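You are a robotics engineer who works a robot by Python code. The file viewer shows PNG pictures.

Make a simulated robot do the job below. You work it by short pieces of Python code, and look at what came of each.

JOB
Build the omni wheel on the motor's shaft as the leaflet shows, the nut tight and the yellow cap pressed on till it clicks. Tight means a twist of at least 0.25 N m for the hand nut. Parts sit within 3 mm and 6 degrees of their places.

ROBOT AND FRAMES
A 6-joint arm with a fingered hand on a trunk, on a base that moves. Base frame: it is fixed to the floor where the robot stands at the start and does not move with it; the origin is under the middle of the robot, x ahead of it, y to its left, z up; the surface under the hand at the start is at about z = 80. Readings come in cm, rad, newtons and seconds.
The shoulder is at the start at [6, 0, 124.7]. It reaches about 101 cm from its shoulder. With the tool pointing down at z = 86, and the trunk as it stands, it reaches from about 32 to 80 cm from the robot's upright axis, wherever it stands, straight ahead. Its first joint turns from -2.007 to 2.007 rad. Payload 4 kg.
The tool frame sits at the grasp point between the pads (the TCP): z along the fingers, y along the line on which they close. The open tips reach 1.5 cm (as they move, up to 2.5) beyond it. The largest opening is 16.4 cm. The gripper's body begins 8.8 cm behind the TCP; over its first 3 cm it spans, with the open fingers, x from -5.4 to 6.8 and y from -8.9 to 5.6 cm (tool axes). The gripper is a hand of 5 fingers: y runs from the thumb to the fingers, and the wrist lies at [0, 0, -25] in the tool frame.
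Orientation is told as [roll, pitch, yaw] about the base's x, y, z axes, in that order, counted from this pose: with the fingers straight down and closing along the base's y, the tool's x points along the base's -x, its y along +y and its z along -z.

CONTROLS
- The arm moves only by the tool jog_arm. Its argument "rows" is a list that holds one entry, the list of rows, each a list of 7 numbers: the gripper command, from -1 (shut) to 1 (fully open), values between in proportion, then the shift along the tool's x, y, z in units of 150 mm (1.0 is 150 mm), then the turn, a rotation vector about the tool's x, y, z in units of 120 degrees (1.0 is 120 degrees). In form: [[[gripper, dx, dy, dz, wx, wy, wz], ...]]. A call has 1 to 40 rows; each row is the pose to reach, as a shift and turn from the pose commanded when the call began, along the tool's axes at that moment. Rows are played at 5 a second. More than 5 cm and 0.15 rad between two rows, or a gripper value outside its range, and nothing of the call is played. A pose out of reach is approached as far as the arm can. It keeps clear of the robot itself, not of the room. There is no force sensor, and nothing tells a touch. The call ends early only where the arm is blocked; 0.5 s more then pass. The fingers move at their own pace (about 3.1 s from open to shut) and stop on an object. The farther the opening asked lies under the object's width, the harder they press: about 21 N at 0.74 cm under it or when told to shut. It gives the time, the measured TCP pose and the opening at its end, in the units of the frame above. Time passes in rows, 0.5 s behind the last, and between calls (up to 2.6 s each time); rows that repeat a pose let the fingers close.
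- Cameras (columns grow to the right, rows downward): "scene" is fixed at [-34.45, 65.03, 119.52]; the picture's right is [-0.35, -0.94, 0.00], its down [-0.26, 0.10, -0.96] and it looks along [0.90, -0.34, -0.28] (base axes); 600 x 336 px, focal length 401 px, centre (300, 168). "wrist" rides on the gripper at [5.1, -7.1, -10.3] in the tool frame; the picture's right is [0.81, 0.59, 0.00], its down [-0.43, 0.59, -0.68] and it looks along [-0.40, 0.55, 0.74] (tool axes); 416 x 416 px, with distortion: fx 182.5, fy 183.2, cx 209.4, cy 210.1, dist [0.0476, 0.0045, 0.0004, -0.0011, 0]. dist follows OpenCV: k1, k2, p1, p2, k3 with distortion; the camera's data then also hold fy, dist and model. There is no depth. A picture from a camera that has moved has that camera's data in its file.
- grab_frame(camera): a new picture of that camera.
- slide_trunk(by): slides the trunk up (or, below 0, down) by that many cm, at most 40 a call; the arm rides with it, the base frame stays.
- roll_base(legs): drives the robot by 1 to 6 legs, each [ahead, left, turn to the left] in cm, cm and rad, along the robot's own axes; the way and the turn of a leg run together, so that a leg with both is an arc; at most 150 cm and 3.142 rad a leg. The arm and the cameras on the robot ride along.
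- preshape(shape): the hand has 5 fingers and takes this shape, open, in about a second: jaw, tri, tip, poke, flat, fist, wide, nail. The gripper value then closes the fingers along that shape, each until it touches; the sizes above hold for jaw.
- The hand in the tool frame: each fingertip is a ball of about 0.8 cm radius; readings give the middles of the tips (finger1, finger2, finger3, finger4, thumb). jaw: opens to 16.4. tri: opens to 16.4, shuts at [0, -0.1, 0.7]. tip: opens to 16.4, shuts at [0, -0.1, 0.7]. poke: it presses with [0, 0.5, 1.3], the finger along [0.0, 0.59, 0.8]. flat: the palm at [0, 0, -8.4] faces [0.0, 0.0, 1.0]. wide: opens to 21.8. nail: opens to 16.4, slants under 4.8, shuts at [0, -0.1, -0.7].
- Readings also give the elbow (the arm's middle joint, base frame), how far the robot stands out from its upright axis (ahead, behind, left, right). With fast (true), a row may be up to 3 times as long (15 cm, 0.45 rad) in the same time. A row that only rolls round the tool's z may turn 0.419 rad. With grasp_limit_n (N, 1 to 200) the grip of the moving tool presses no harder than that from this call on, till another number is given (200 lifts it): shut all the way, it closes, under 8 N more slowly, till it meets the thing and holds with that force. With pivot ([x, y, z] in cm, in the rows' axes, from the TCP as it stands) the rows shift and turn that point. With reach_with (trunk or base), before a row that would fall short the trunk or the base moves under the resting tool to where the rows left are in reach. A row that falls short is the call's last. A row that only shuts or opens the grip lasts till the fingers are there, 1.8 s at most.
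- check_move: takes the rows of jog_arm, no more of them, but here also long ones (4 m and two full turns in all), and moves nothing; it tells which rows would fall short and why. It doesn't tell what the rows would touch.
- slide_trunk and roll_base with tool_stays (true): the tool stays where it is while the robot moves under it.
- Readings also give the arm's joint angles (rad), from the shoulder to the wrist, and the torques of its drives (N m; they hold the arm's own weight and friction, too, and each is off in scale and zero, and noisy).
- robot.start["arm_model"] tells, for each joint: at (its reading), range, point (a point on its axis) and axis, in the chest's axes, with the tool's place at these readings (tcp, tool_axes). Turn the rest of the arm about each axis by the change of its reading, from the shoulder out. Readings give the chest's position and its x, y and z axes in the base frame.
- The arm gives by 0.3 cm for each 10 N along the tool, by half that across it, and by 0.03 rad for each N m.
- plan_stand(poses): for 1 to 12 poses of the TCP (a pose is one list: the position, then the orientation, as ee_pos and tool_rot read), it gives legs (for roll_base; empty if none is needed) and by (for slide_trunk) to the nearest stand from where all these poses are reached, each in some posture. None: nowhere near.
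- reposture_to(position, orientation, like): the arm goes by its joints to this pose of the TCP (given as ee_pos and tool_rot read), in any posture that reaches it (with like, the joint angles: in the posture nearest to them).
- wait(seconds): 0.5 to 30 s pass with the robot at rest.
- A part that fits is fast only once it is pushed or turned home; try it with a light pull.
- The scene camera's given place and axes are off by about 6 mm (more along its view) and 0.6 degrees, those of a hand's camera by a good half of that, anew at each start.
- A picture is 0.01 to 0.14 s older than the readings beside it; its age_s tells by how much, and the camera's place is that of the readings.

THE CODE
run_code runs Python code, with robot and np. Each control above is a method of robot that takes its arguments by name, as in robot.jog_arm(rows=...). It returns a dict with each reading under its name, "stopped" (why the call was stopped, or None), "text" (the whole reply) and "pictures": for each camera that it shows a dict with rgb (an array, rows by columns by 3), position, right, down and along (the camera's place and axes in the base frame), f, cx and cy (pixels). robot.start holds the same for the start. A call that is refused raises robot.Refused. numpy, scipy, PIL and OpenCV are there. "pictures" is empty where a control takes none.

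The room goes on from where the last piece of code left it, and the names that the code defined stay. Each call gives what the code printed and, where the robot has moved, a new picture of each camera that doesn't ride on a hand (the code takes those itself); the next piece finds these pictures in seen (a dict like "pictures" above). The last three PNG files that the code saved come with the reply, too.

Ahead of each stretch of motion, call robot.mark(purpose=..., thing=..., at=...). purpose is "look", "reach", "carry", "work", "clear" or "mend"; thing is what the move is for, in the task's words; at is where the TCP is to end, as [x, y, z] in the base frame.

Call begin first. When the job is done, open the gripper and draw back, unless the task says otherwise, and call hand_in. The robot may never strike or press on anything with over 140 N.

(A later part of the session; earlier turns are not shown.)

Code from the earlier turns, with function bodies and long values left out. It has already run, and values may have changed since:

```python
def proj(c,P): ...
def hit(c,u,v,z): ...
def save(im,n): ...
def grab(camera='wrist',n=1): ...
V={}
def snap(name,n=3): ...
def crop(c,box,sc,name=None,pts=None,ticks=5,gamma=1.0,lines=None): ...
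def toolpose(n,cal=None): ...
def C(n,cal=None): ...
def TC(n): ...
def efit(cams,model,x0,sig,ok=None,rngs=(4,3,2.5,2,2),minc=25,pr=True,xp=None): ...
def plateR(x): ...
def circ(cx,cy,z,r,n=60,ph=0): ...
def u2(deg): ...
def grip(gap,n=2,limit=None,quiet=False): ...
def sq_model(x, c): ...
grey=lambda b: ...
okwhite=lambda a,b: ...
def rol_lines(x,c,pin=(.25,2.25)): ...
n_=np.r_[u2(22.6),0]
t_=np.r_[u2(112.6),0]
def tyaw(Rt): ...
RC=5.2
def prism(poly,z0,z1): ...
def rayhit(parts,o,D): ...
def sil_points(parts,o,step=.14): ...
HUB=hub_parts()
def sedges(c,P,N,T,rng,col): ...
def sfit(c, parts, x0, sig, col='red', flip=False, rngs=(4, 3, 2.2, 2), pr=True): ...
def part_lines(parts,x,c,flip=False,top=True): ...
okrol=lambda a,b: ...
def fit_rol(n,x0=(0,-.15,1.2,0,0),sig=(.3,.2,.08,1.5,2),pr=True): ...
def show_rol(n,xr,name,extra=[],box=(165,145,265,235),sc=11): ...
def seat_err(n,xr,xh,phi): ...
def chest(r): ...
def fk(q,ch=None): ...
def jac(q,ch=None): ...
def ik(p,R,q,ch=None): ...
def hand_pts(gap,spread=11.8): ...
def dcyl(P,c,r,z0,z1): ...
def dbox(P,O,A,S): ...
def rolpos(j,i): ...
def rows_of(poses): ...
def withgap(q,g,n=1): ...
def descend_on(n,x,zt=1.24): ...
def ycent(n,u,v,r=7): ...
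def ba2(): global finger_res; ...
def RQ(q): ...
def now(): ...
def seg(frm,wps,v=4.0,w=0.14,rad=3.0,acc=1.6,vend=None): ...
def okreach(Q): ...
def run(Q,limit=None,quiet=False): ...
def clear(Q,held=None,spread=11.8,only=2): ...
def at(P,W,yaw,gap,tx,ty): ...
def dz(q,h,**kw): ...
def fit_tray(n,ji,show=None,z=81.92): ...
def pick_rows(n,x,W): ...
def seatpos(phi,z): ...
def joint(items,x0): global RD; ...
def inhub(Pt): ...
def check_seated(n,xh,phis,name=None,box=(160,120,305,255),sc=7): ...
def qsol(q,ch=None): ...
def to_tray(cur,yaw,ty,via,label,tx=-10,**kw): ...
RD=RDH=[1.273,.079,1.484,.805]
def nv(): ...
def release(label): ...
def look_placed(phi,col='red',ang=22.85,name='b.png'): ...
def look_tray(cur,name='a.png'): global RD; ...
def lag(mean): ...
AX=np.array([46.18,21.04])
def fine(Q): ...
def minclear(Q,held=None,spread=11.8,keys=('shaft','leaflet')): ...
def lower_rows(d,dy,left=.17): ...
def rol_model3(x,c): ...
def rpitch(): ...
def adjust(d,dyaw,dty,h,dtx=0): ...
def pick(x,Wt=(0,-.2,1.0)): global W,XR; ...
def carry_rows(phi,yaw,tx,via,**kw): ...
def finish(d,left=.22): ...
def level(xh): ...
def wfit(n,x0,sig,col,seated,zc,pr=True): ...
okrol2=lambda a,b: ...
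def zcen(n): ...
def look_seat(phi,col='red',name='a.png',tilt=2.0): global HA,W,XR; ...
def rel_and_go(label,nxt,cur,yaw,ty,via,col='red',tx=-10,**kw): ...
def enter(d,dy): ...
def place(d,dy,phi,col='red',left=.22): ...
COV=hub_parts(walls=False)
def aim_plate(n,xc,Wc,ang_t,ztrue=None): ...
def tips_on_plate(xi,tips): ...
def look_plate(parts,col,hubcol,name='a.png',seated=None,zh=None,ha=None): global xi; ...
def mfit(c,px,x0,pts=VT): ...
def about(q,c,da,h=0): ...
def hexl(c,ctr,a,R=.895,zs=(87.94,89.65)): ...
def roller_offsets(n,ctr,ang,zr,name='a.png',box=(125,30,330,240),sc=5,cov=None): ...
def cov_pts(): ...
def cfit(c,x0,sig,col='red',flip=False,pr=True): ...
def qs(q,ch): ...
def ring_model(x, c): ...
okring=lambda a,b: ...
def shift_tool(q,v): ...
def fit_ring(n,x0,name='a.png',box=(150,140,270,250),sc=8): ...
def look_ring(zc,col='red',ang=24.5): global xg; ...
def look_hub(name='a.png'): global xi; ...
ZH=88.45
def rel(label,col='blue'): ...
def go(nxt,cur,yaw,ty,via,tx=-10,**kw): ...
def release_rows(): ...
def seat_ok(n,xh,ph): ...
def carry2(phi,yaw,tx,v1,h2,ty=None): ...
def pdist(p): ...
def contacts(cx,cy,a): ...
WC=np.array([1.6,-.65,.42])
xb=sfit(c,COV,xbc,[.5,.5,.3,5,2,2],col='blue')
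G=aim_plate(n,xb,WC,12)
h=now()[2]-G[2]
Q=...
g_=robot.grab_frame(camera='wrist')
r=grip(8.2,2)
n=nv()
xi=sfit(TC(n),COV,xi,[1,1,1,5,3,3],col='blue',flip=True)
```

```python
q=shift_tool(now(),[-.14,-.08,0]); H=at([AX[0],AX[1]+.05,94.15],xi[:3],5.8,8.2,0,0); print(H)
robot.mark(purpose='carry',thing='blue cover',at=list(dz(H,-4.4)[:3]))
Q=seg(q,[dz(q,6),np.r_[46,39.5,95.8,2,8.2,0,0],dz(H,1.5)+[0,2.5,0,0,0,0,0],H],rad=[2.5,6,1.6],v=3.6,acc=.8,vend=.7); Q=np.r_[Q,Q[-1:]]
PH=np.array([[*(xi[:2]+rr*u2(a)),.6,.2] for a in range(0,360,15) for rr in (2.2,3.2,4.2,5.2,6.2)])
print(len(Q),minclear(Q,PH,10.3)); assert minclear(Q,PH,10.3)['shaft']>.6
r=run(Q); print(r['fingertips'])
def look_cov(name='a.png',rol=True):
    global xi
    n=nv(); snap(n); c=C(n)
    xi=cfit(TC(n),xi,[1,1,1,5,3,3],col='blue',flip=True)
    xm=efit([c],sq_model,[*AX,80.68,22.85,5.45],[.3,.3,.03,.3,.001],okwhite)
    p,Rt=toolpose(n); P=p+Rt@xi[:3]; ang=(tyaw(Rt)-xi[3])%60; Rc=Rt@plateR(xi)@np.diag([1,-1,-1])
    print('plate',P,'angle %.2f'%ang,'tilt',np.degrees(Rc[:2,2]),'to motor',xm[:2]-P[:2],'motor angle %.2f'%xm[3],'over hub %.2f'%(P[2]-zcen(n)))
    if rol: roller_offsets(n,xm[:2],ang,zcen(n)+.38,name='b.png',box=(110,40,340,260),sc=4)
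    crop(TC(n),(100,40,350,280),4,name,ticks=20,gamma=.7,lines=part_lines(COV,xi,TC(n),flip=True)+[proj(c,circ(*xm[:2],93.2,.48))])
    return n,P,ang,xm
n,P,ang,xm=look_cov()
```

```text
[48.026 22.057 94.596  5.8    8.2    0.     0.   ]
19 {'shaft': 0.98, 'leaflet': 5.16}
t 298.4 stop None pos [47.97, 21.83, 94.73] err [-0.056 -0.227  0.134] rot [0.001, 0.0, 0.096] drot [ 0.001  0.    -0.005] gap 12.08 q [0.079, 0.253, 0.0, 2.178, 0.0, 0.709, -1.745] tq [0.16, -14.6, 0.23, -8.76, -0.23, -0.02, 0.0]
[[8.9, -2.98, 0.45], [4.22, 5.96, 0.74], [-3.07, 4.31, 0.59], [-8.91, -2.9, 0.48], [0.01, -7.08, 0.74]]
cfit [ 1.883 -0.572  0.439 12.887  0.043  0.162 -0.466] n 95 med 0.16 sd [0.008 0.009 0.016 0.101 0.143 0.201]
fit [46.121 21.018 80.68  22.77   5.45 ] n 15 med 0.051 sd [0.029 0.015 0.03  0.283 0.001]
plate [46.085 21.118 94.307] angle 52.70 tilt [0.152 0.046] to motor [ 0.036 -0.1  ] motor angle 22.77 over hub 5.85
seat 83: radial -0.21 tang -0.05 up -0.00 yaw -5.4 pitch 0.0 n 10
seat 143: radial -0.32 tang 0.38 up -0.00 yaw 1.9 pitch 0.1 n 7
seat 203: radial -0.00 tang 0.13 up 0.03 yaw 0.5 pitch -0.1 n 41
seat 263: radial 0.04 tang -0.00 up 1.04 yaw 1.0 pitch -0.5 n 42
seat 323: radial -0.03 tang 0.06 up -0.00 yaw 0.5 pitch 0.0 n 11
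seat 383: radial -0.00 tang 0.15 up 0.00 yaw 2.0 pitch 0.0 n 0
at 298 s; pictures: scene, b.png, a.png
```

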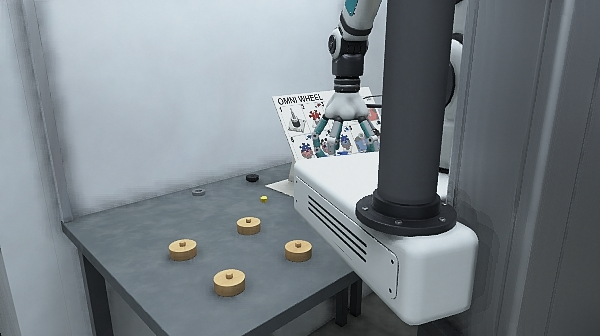

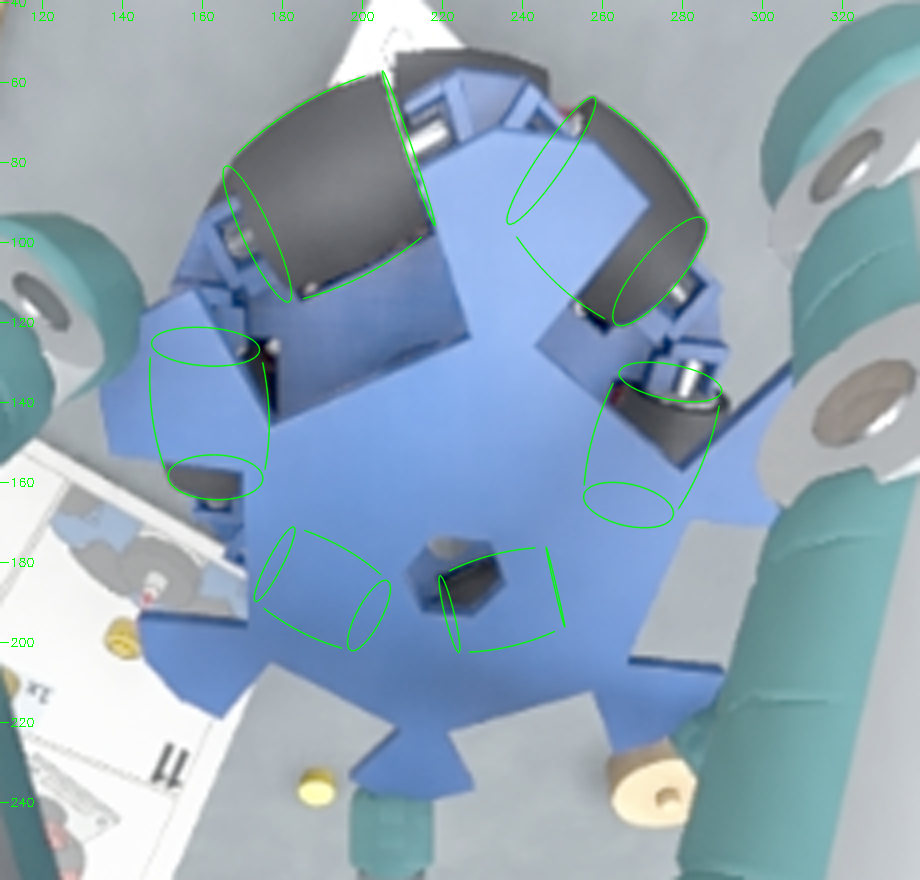

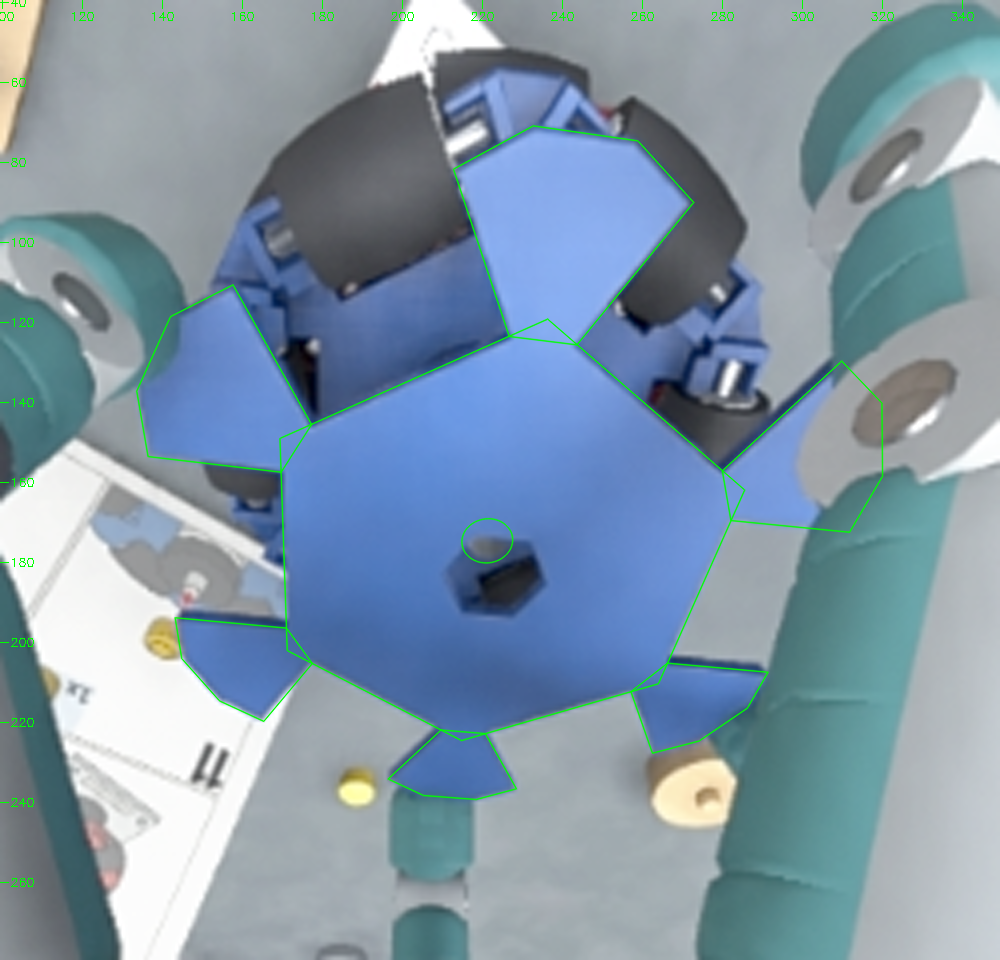

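```python
c=C(n); xh=np.r_[xm[:2],zcen(n),53.0,0,0]
L=part_lines(HUB,xh,c)
for ph in (203,263,143,323): L+=rol_lines(np.r_[xm[:2]+RC*u2(ph),zcen(n)+.38,ph+90,0,RD],c,(.25,2.15))
ims=[crop(c,(145,45,300,150),7,None,ticks=20,gamma=.6,lines=l) for l in (None,L)]
save(ims[0],'a.png'); save(ims[1],'b.png')
```

```text
at 298 s; pictures: a.png, b.png
```

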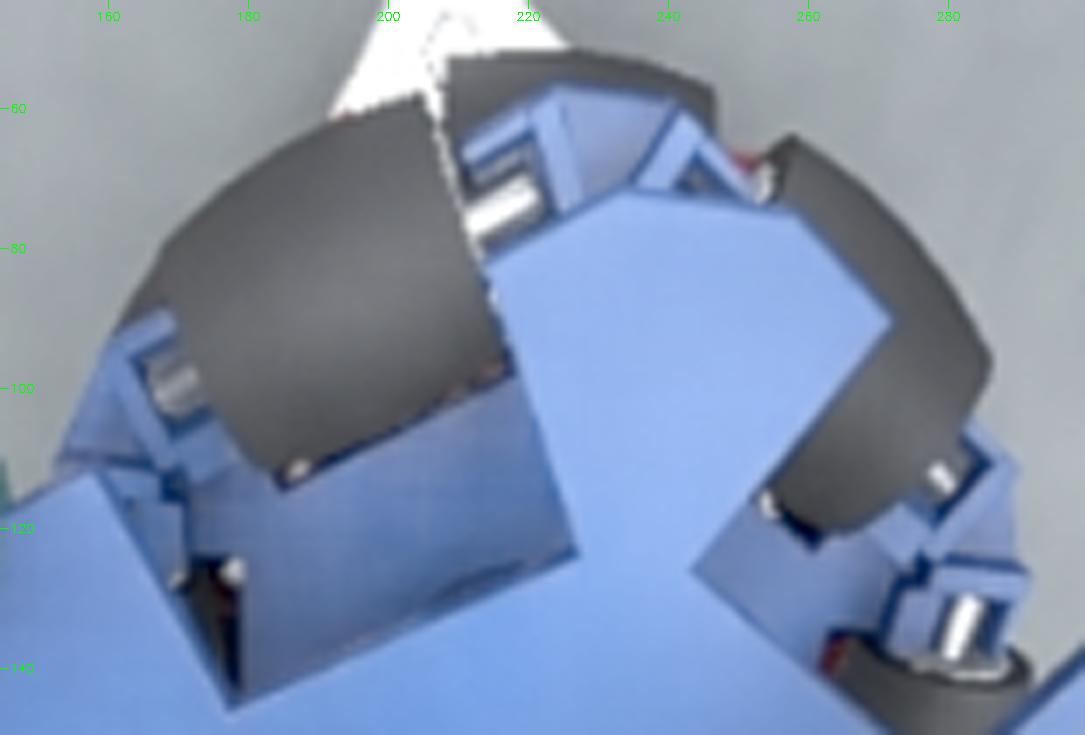

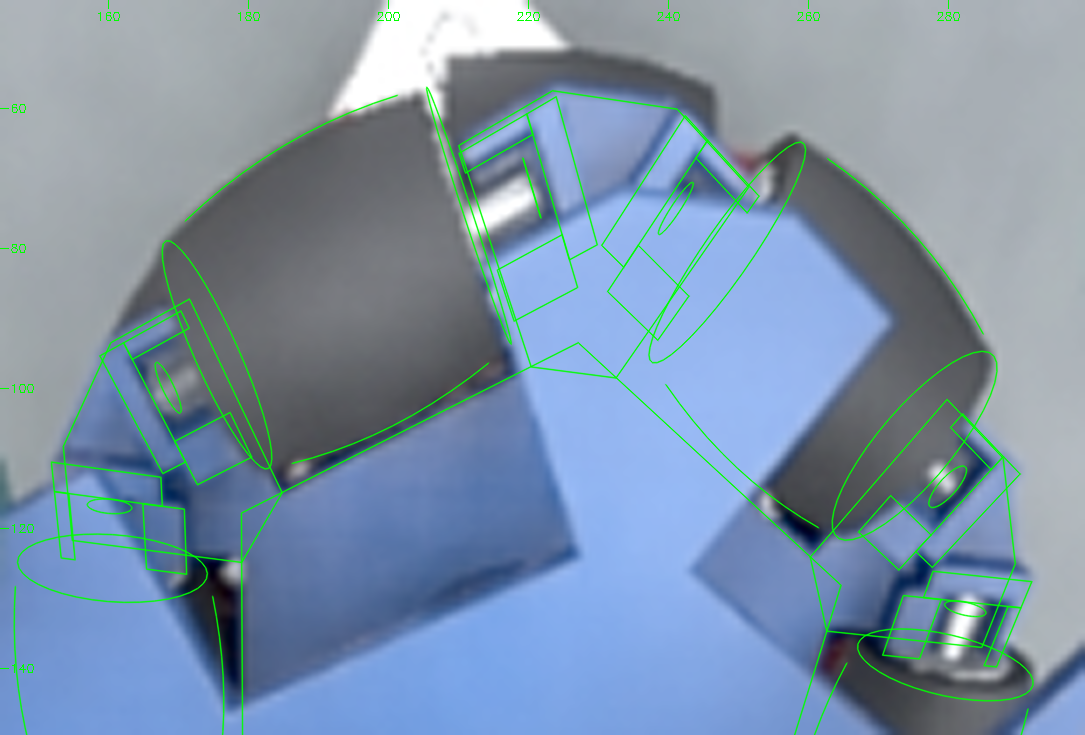

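```python
q=now(); ctr=q[:2]+(RQ(q)@xi[:3])[:2]; g=about(q,ctr,.55); g[:2]+=[.03,-.1]; g[2]-=3.35
r=run(np.array([dz(g,3.1),dz(g,2.4),dz(g,1.4),dz(g,.55),dz(g,.1),g]))
n,P,ang,xm=look_cov()
c=C(n); L=[]
for ph in ang+30+60*np.arange(6): L+=rol_lines(np.r_[P[:2]+RC*u2(ph),zcen(n)+.38,ph+90,0,RD],c,(.25,2.15))[:4]
crop(c,(125,50,325,245),5,'c.png',ticks=20,gamma=.55,lines=L+[proj(c,circ(*P[:2],93.2,.48))]);
```

```text
t 299.9 stop None pos [47.93, 21.78, 91.36] err [-0.119 -0.195  0.114] rot [-0.002, 0.0, 0.11] drot [-0.002 -0.    -0.001] gap 12.08 q [0.079, 0.326, 0.0, 2.187, -0.002, 0.627, -1.759] tq [-0.05, -14.53, 0.1, -8.23, -0.16, -0.02, -0.01]
cfit [ 1.884 -0.583  0.413 12.919 -0.282 -0.157 -0.338] n 129 med 0.14 sd [0.005 0.007 0.011 0.061 0.127 0.128]
fit [46.13  21.073 80.68  22.844  5.45 ] n 15 med 0.079 sd [0.027 0.013 0.03  0.265 0.001]
plate [46.101 21.027 90.995] angle 53.50 tilt [-0.107 -0.326] to motor [0.029 0.047] motor angle 22.84 over hub 2.52
seat 84: radial -0.09 tang 0.04 up -0.00 yaw -0.2 pitch 0.2 n 34
seat 144: radial -0.09 tang 0.06 up 0.00 yaw 1.7 pitch 0.0 n 15
seat 204: radial -0.04 tang 0.39 up 0.68 yaw 1.2 pitch 10.5 n 52
seat 264: radial 0.06 tang -0.15 up 0.61 yaw -0.7 pitch 0.2 n 41
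seat 324: radial 0.01 tang 0.00 up 0.01 yaw 0.5 pitch 0.1 n 27
seat 384: radial -0.07 tang -0.10 up -0.00 yaw 0.2 pitch 0.1 n 29
at 300 s; pictures: scene, b.png, a.png, c.png
```

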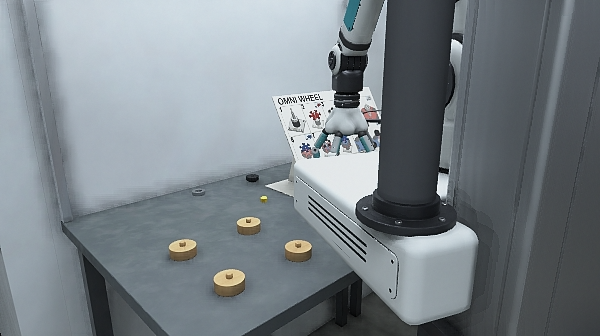

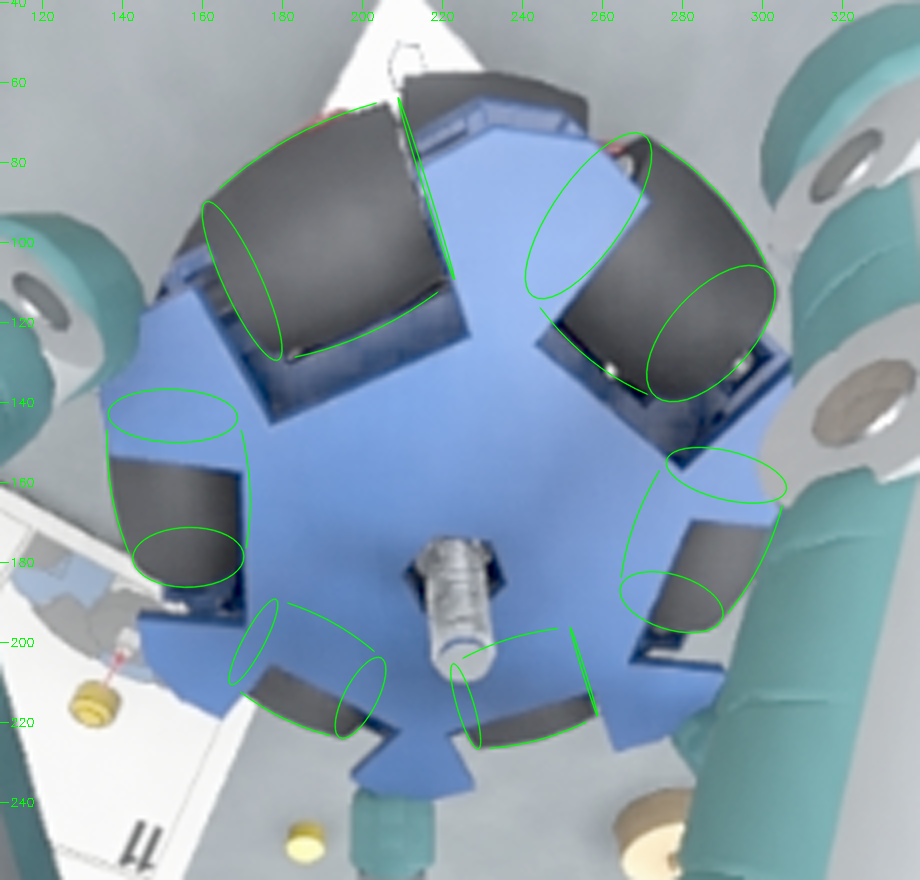

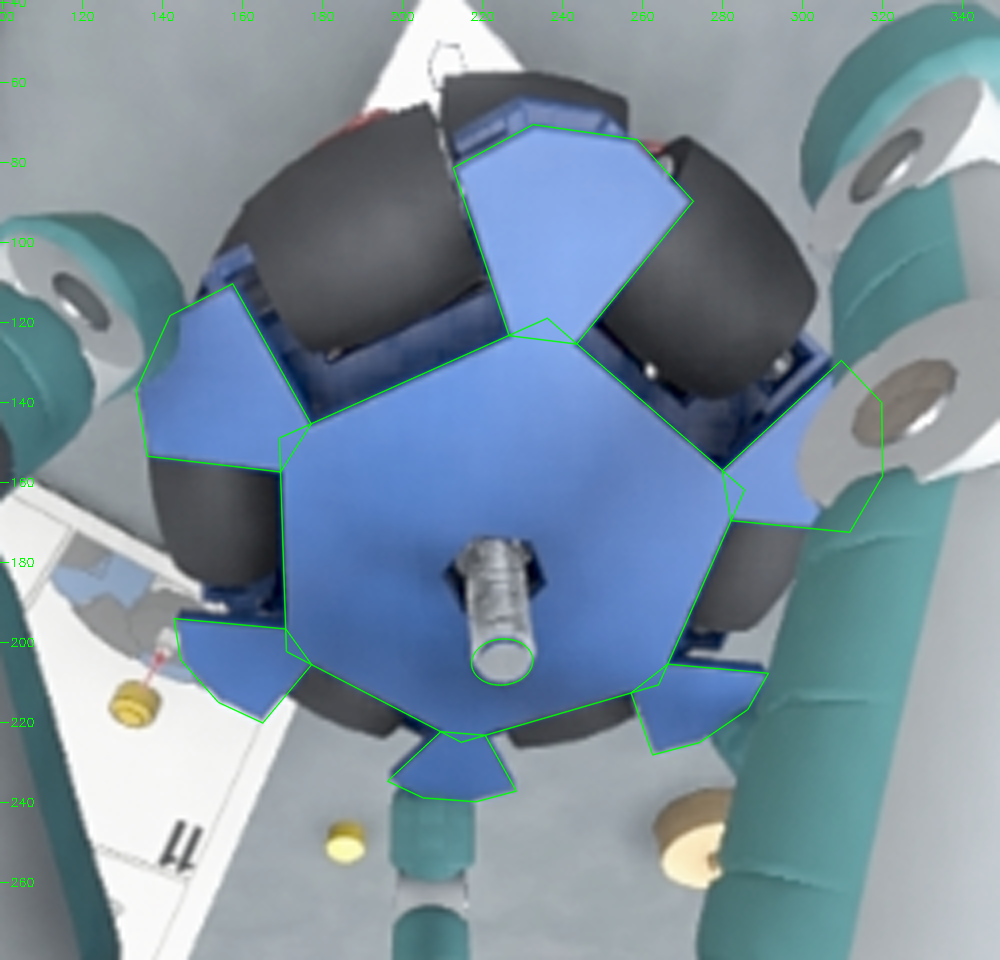

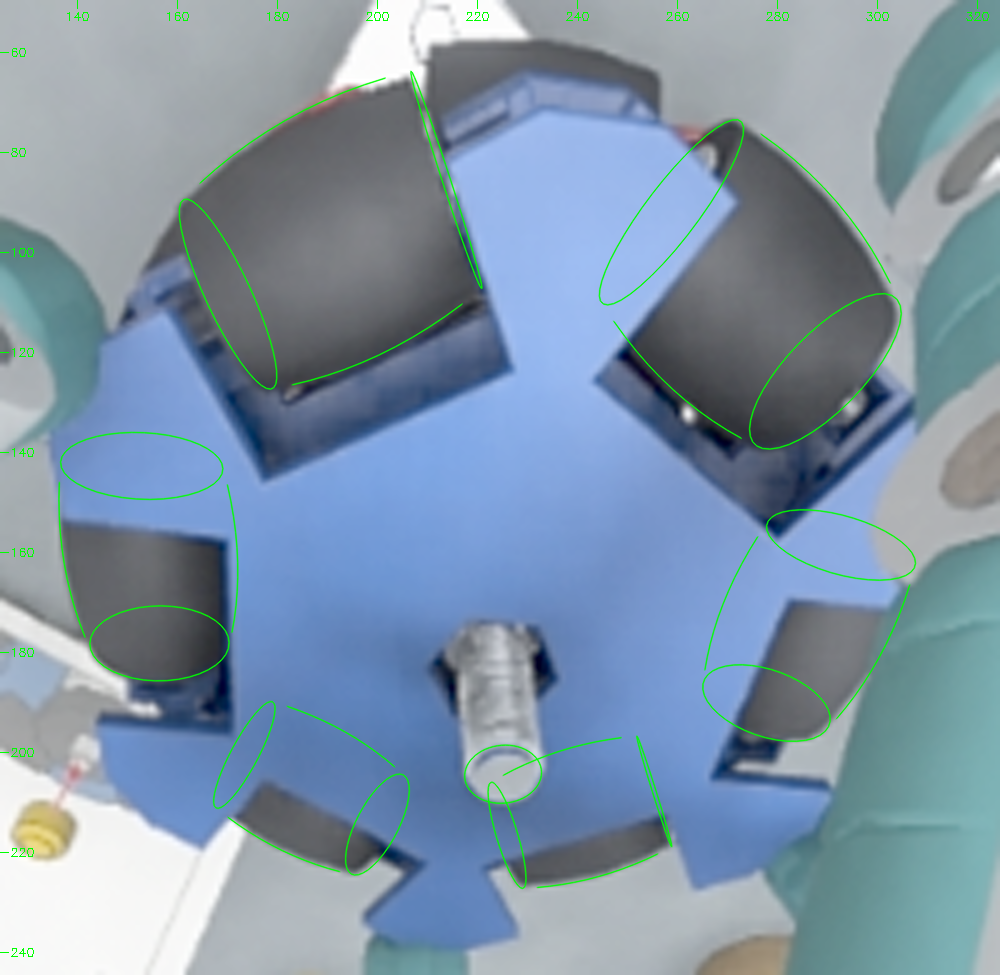

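```python
q=now(); q[:2]+=[.02,.03]
r=run(np.array([dz(q,-.25),dz(q,-.55),dz(q,-.85),dz(q,-1.1)])); print(r['fingertips'])
n,P,ang,xm=look_cov(rol=False)
```

```text
t 300.9 stop None pos [47.93, 21.76, 90.39] err [-0.139 -0.245  0.244] rot [-0.002, 0.0, 0.11] drot [-0.002 -0.    -0.001] gap 12.1 q [0.077, 0.349, 0.0, 2.187, -0.003, 0.602, -1.756] tq [0.14, -14.53, 0.15, -7.38, 0.03, 0.02, -0.06]
[[8.9, -2.98, 0.45], [4.17, 5.83, 0.68], [-3.07, 4.31, 0.59], [-8.91, -2.9, 0.48], [-0.05, -7.14, 0.74]]
cfit [ 1.933 -0.633  0.382 12.748 -0.248 -1.489 -0.318] n 129 med 0.13 sd [0.005 0.007 0.012 0.062 0.137 0.128]
fit [46.187 21.069 80.681 22.932  5.45 ] n 16 med 0.062 sd [0.022 0.011 0.029 0.214 0.001]
plate [46.144 21.045 90.009] angle 53.66 tilt [-1.406 -0.303] to motor [0.043 0.024] motor angle 22.93 over hub 1.56
at 301 s; pictures: scene, a.png
```

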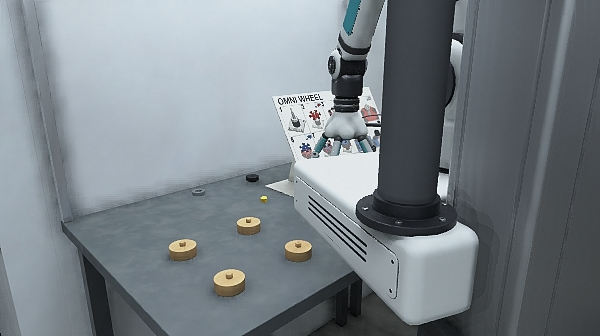

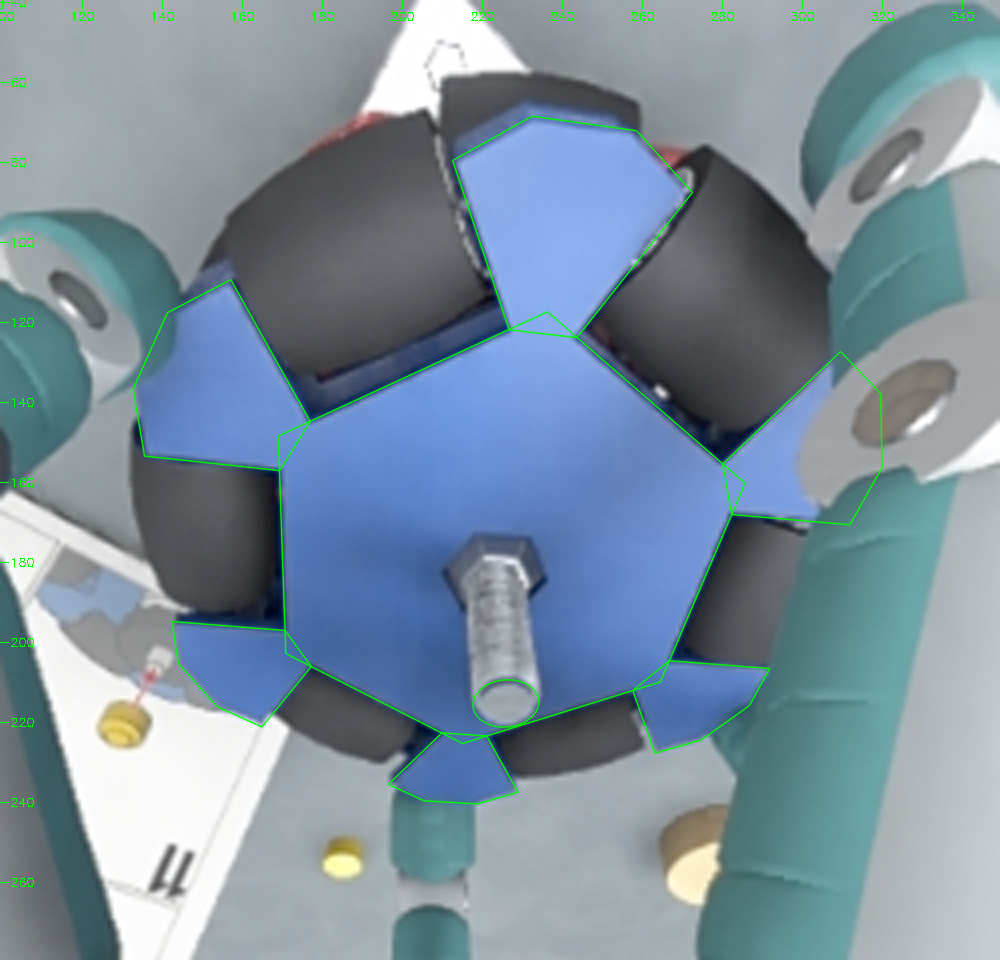

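```python
n2=nv(); snap(n2,8); c=C(n2); p,Rt=toolpose(n2); P=p+Rt@xi[:3]; L=[]
for ph in ang+30+60*np.arange(6): L+=rol_lines(np.r_[P[:2]+RC*u2(ph),zcen(n2)+.38,ph+90,0,RD],c,(.25,2.15))[:4]
box=(130,140,275,245)
crop(c,box,8,'a.png',ticks=10,gamma=.55); crop(c,box,8,'b.png',ticks=10,gamma=.55,lines=L)
crop(c,(125,50,325,245),5,'c.png',ticks=20,gamma=.55,lines=L)
for ph in ang+30+60*np.arange(6):
    S=np.r_[P[:2]+RC*u2(ph),zcen(n2)+.38]
    m_=lambda x,c:rol_model3(np.r_[x[:2],S[2],ph+90,0],c)
    x_=efit([c],m_,S[:2],[.2,.2],okrol,rngs=(2.5,2,1.6),pr=False); d_=x_-S[:2]; print('%.0f radial %.2f tang %.2f n %d'%(ph%360,d_@u2(ph),d_@u2(ph+90),efit.M[0][2].sum()))
```

```text
84 radial -0.07 tang -0.09 n 42
144 radial 0.03 tang -0.12 n 4
204 radial -0.07 tang -0.03 n 40
264 radial -0.04 tang 0.09 n 49
324 radial -0.01 tang -0.05 n 39
24 radial -0.16 tang -0.19 n 29
at 301 s; pictures: a.png, b.png, c.png
```

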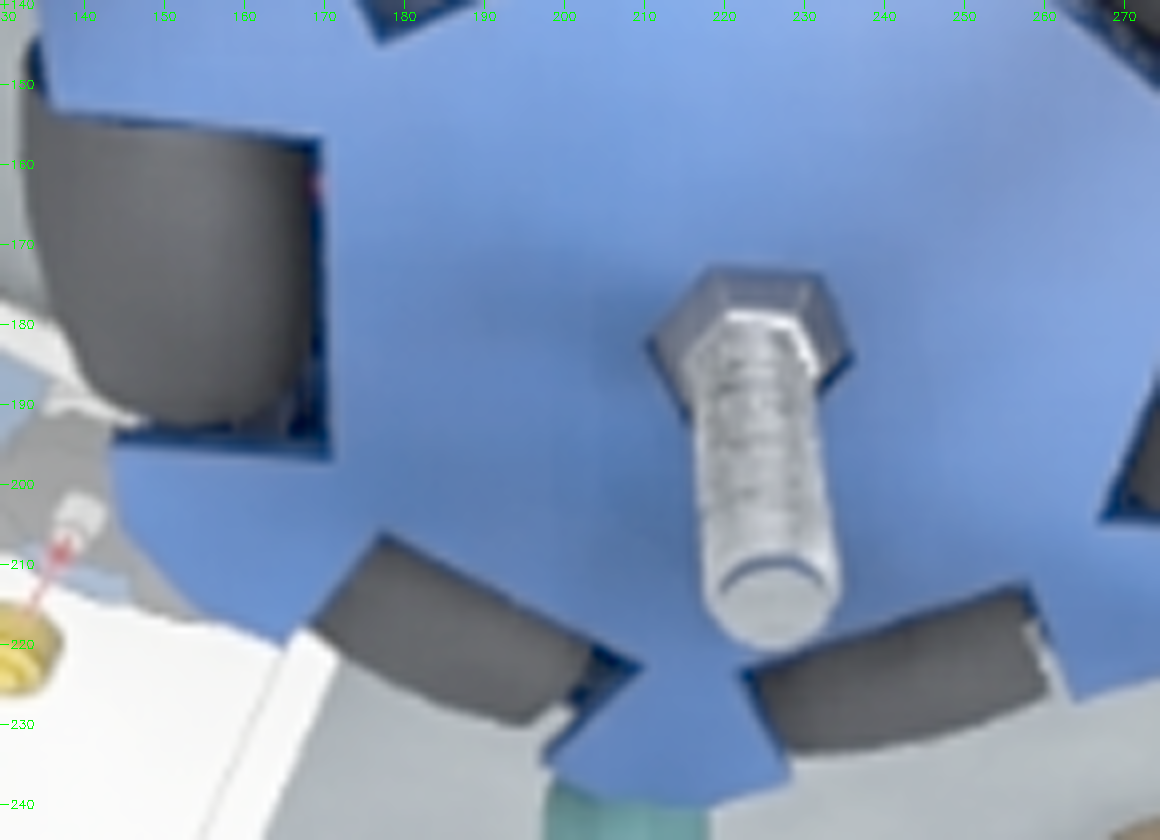

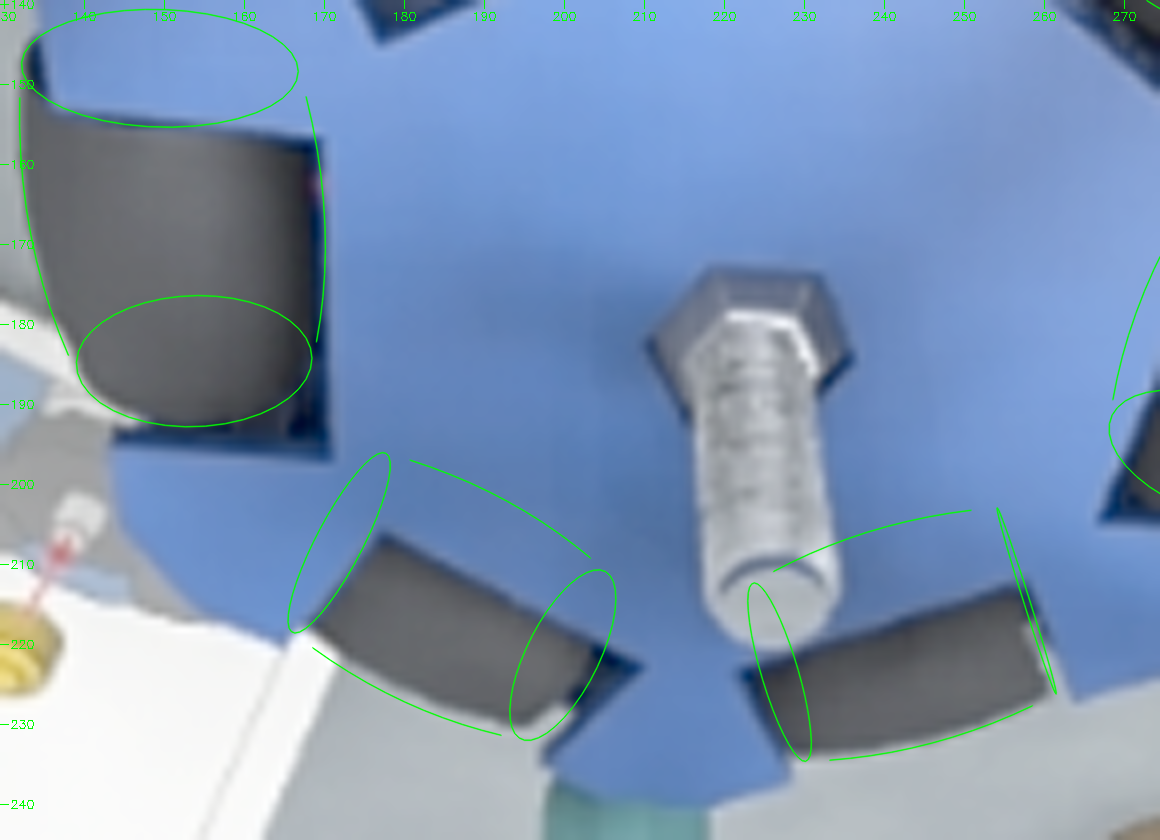

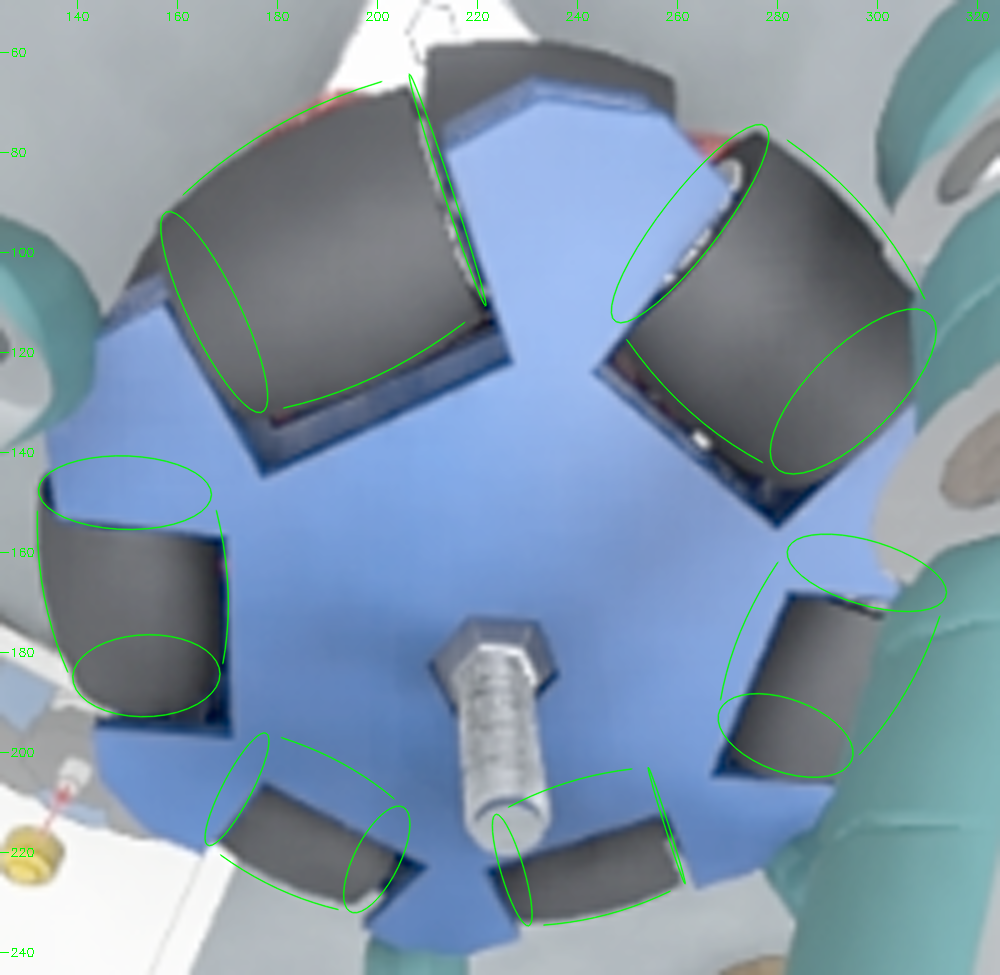

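```python
q=now(); ctr=q[:2]+(RQ(q)@xi[:3])[:2]; robot.mark(purpose='mend',thing='blue cover',at=list(dz(q,-.3)[:3]))
r=run(np.array([dz(q,.3),dz(q,.5),about(q,ctr,-.75,.5),about(q,ctr,-.75,.3),about(q,ctr,-.75,0),about(q,ctr,-.75,-.2)])); print(r['fingertips'])
n,P,ang,xm=look_cov(rol=False)
def rol_offs(n,P,ang,name='c.png'):
    c=C(n); L=[]
    for ph in ang+30+60*np.arange(6):
        S=np.r_[P[:2]+RC*u2(ph),zcen(n)+.38]; L+=rol_lines(np.r_[S,ph+90,0,RD],c,(.25,2.15))[:4]
        m_=lambda x,c:rol_model3(np.r_[x[:2],S[2],ph+90,0],c)
        x_=efit([c],m_,S[:2],[.2,.2],okrol,rngs=(2.5,2,1.6),pr=False); d_=x_-S[:2]; print('%.0f radial %.2f tang %.2f n %d'%(ph%360,d_@u2(ph),d_@u2(ph+90),efit.M[0][2].sum()))
    crop(c,(125,50,325,245),5,name,ticks=20,gamma=.55,lines=L)
rol_offs(n,P,ang)
```

```text
t 302.6 stop None pos [48.03, 21.94, 90.05] err [-0.05  -0.04   0.104] rot [-0.003, 0.003, 0.094] drot [-0.003  0.003 -0.004] gap 12.1 q [0.079, 0.358, 0.0, 2.185, -0.005, 0.599, -1.74] tq [0.02, -14.82, 0.2, -8.18, -0.11, -0.07, -0.06]
[[8.9, -2.98, 0.45], [4.17, 5.83, 0.68], [-3.07, 4.31, 0.59], [-8.91, -2.9, 0.48], [-0.05, -7.14, 0.74]]
cfit [ 1.937 -0.624  0.387 12.734 -0.117 -0.514 -0.376] n 131 med 0.18 sd [0.005 0.007 0.012 0.055 0.129 0.126]
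fit [46.133 21.128 80.68  22.818  5.45 ] n 15 med 0.11 sd [0.027 0.013 0.03  0.265 0.001]
plate [46.106 21.105 89.86 ] angle 52.73 tilt [-0.427  0.044] to motor [0.027 0.023] motor angle 22.82 over hub 1.31
83 radial -0.05 tang 0.10 n 32
143 radial -0.03 tang 0.04 n 2
203 radial -0.04 tang 0.07 n 25
263 radial -0.04 tang 0.09 n 52
323 radial -0.02 tang 0.09 n 55
23 radial -0.03 tang 0.01 n 41
at 303 s; pictures: scene, a.png, c.png
```

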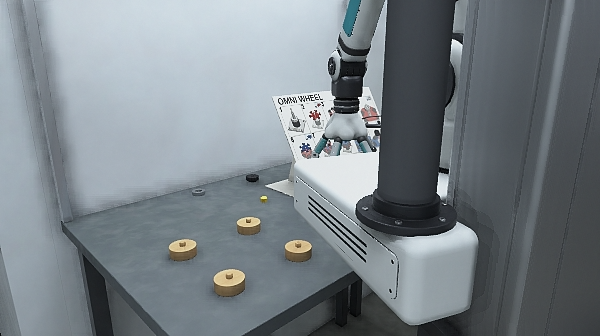

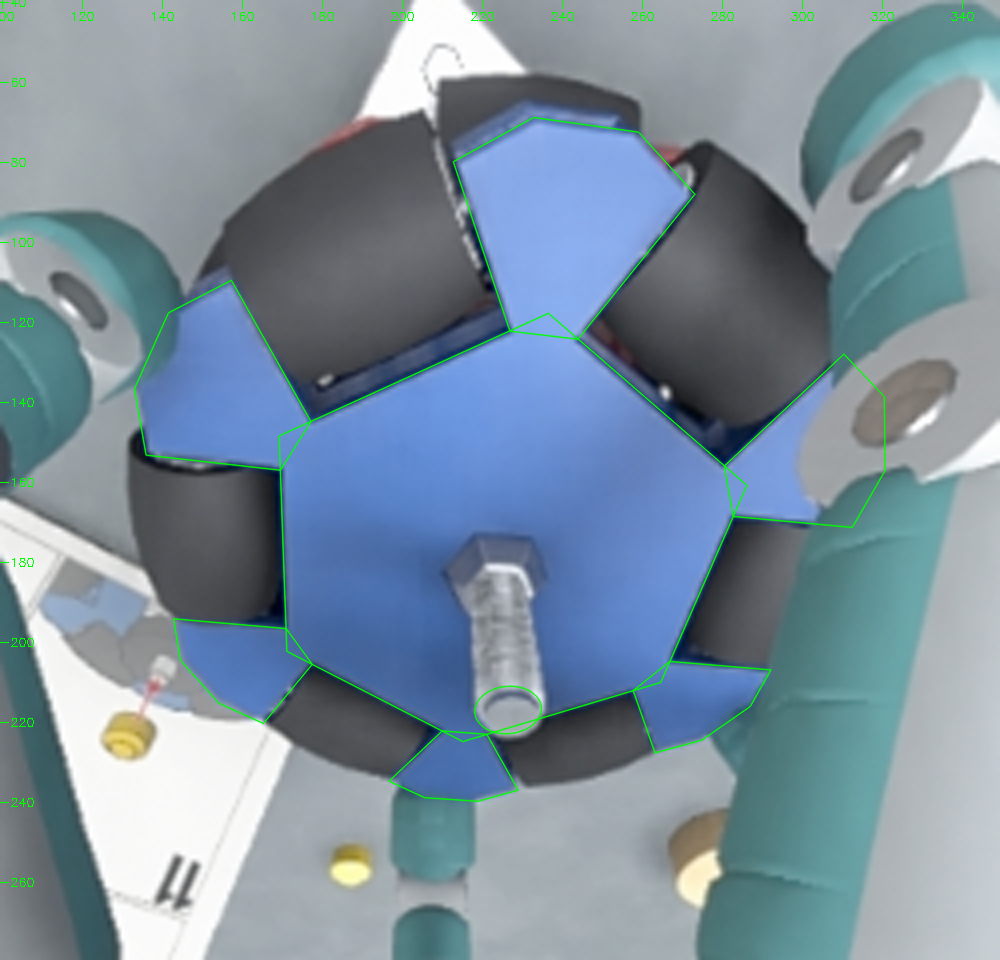

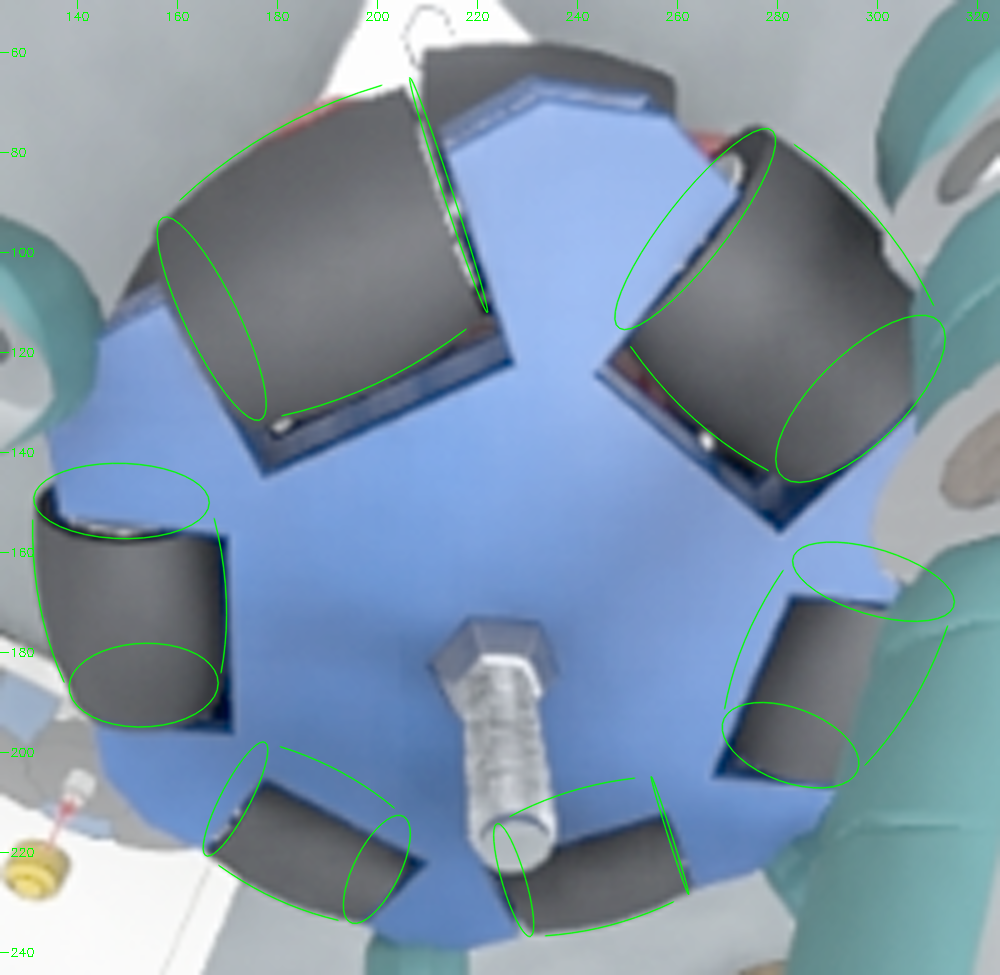

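```python
q=now(); robot.mark(purpose='clear',thing='blue cover',at=list(dz(q,10)[:3]))
r=run(np.array([dz(q,-.12),dz(q,-.12,gap=14.0),dz(q,-.12,gap=14.0)])); print(r['fingertips'])
n=nv(); snap(n); c=C(n)
xc=cfit(c,[*AX,89.45,52.8,0,0],[.2,.2,.3,3,2,2],col='blue'); print('cover over hub',xc[2]-zcen(n))
rol_offs(n,xc,xc[3],'a.png')
V['s']=grab('scene',4); crop(C('s'),(180,90,340,215),7,'b.png',gamma=.8,ticks=20)
```

```text
t 304.4 stop None pos [48.06, 21.78, 89.97] err [-0.02  -0.2    0.144] rot [-0.003, 0.003, 0.096] drot [-0.003  0.003 -0.002] gap 14.03 q [0.079, 0.361, 0.0, 2.183, -0.005, 0.597, -1.742] tq [0.35, -15.06, 0.24, -8.28, -0.14, 0.06, -0.04]
[[11.2, -3.76, -0.97], [4.64, 6.34, 0.65], [-4.47, 6.32, 0.7], [-11.22, -3.57, -1.06], [0.04, -7.88, 0.56]]
cfit [46.117 20.941 89.54  52.55  -0.036  0.086 -0.401] n 122 med 0.17 sd [0.004 0.007 0.013 0.061 0.146 0.134]
cover over hub 1.0787377941899337
83 radial -0.10 tang 0.10 n 46
143 radial -0.05 tang 0.10 n 23
203 radial -0.05 tang 0.08 n 52
263 radial -0.06 tang 0.09 n 46
323 radial -0.07 tang 0.09 n 67
23 radial -0.10 tang 0.02 n 41
at 304 s; pictures: scene, a.png, b.png
```

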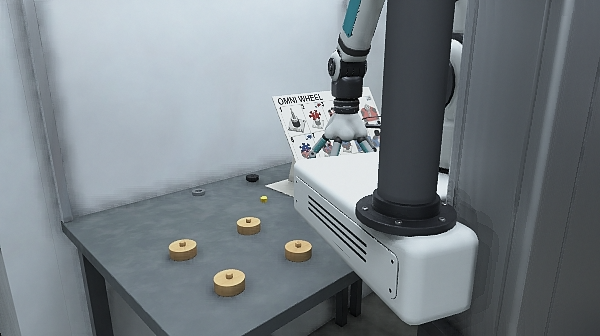

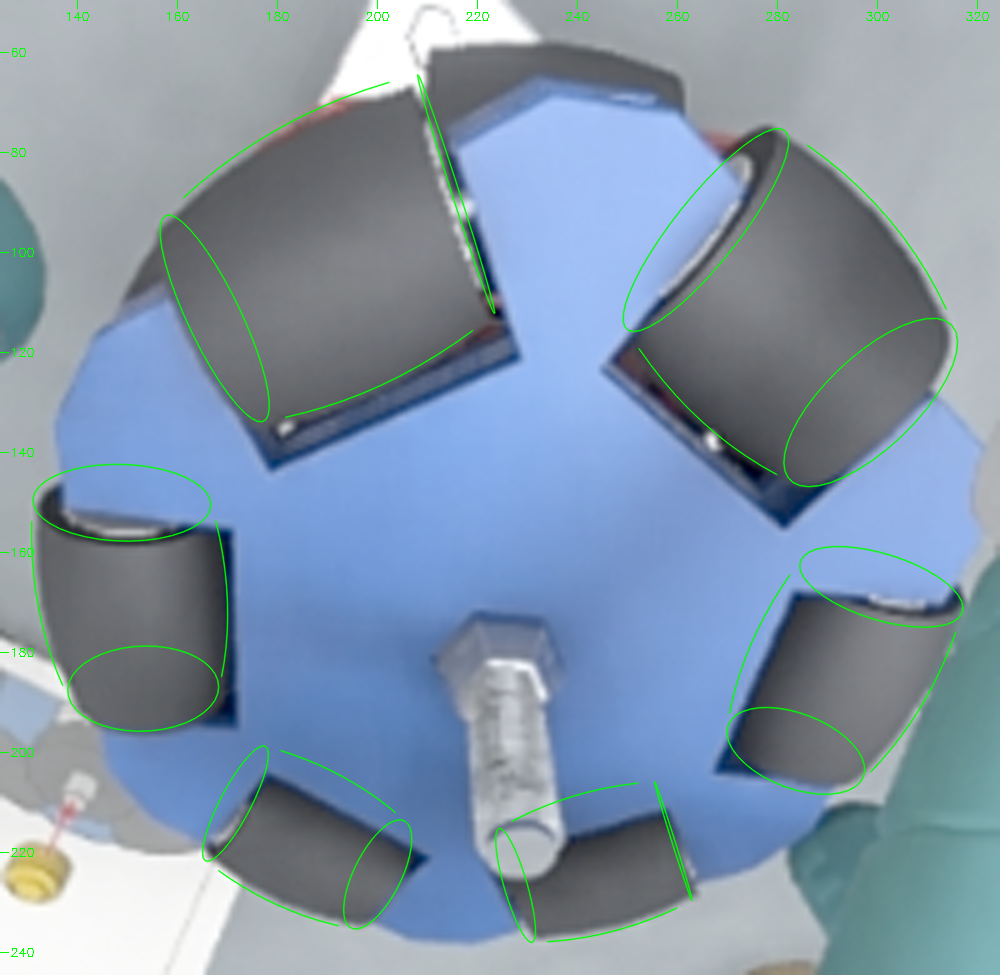

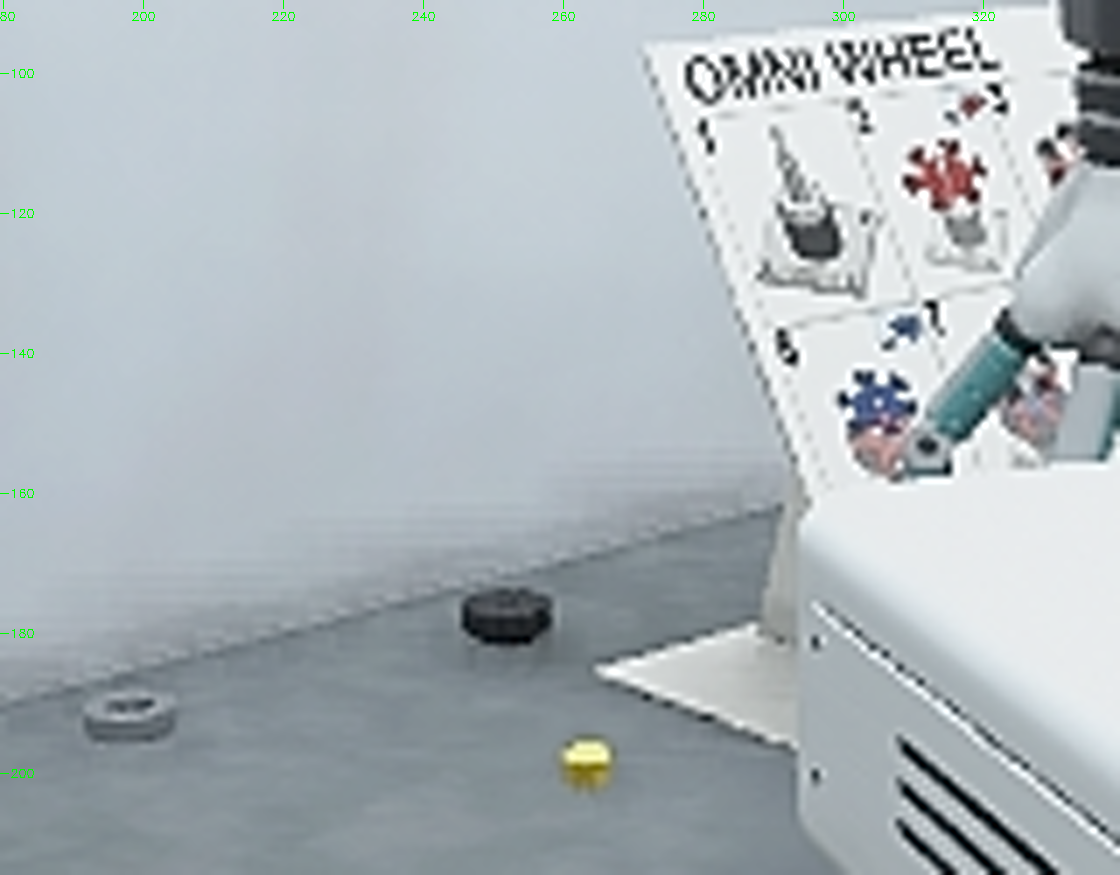

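```python
ZC2=xc[2]-(zcen(n)-ZH); print(ZC2)
s=C('s'); dl=lambda P:(round(float(P[:2]@n_[:2]),1),round(float(P[:2]@t_[:2]),1),round(float(P[2]),1))
for nm,u,v,z in (('foot corner',264.5,185.5,80.1),('foot back',287,178.5,80.1),('support foot',288,181,80.1),('edge1',180,190.3,79.95),('edge2',290,162,79.95),('nut top',252,175.5,81.3),('nut bottom front',252,181.5,79.95),('cap',263.4,196.7,81.0),('ring2',198,190.3,80.91)):
    P_=hit(s,u,v,z); print(nm,P_,dl(P_))
# earlier wrist pictures that show the nut
for k in V:
    if k[0]=='w' and 'ee' in V[k]:
        try: c_=C(k)
        except Exception: continue
        X=(np.array([80.5,37.8,81])-c_['pos'])@c_['R'].T
        if X[2]>0:
            u,v=proj(c_,[80.5,37.8,81])
            if 10<u<406 and 10<v<300 and V[k]['ee'][1]>30: print(k,V[k]['ee'],round(u),round(v),round(np.linalg.norm(X),1))
```

```text
89.52873779418994
foot corner [73.922 34.422 80.1  ] (81.5, 3.4, 80.1)
foot back [77.853 26.035 80.1  ] (81.9, -5.9, 80.1)
support foot [75.399 26.566 80.1  ] (79.8, -4.4, 80.1)
edge1 [79.059 58.03  79.95 ] (95.3, 23.2, 80.0)
edge2 [96.063 18.567 79.95 ] (95.8, -19.8, 80.0)
nut top [81.112 36.311 81.3  ] (88.8, 2.4, 81.3)
nut bottom front [79.367 36.809 79.95 ] (87.4, 3.5, 80.0)
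cap [62.618 37.964 81.   ] (72.4, 11.0, 81.0)
ring2 [74.397 53.506 80.91 ] (89.2, 20.8, 80.9)
w72 [49.04 48.15 99.48] 118 233 49.7
w73 [63.7  49.78 84.59] 118 269 31.7
w74 [63.7  49.78 84.59] 118 269 31.7
w75 [58.48 43.58 84.03] 228 293 34.4
w82 [47.17 47.34 86.04] 73 289 44.4
at 304 s; pictures: none, as the robot has not moved
```

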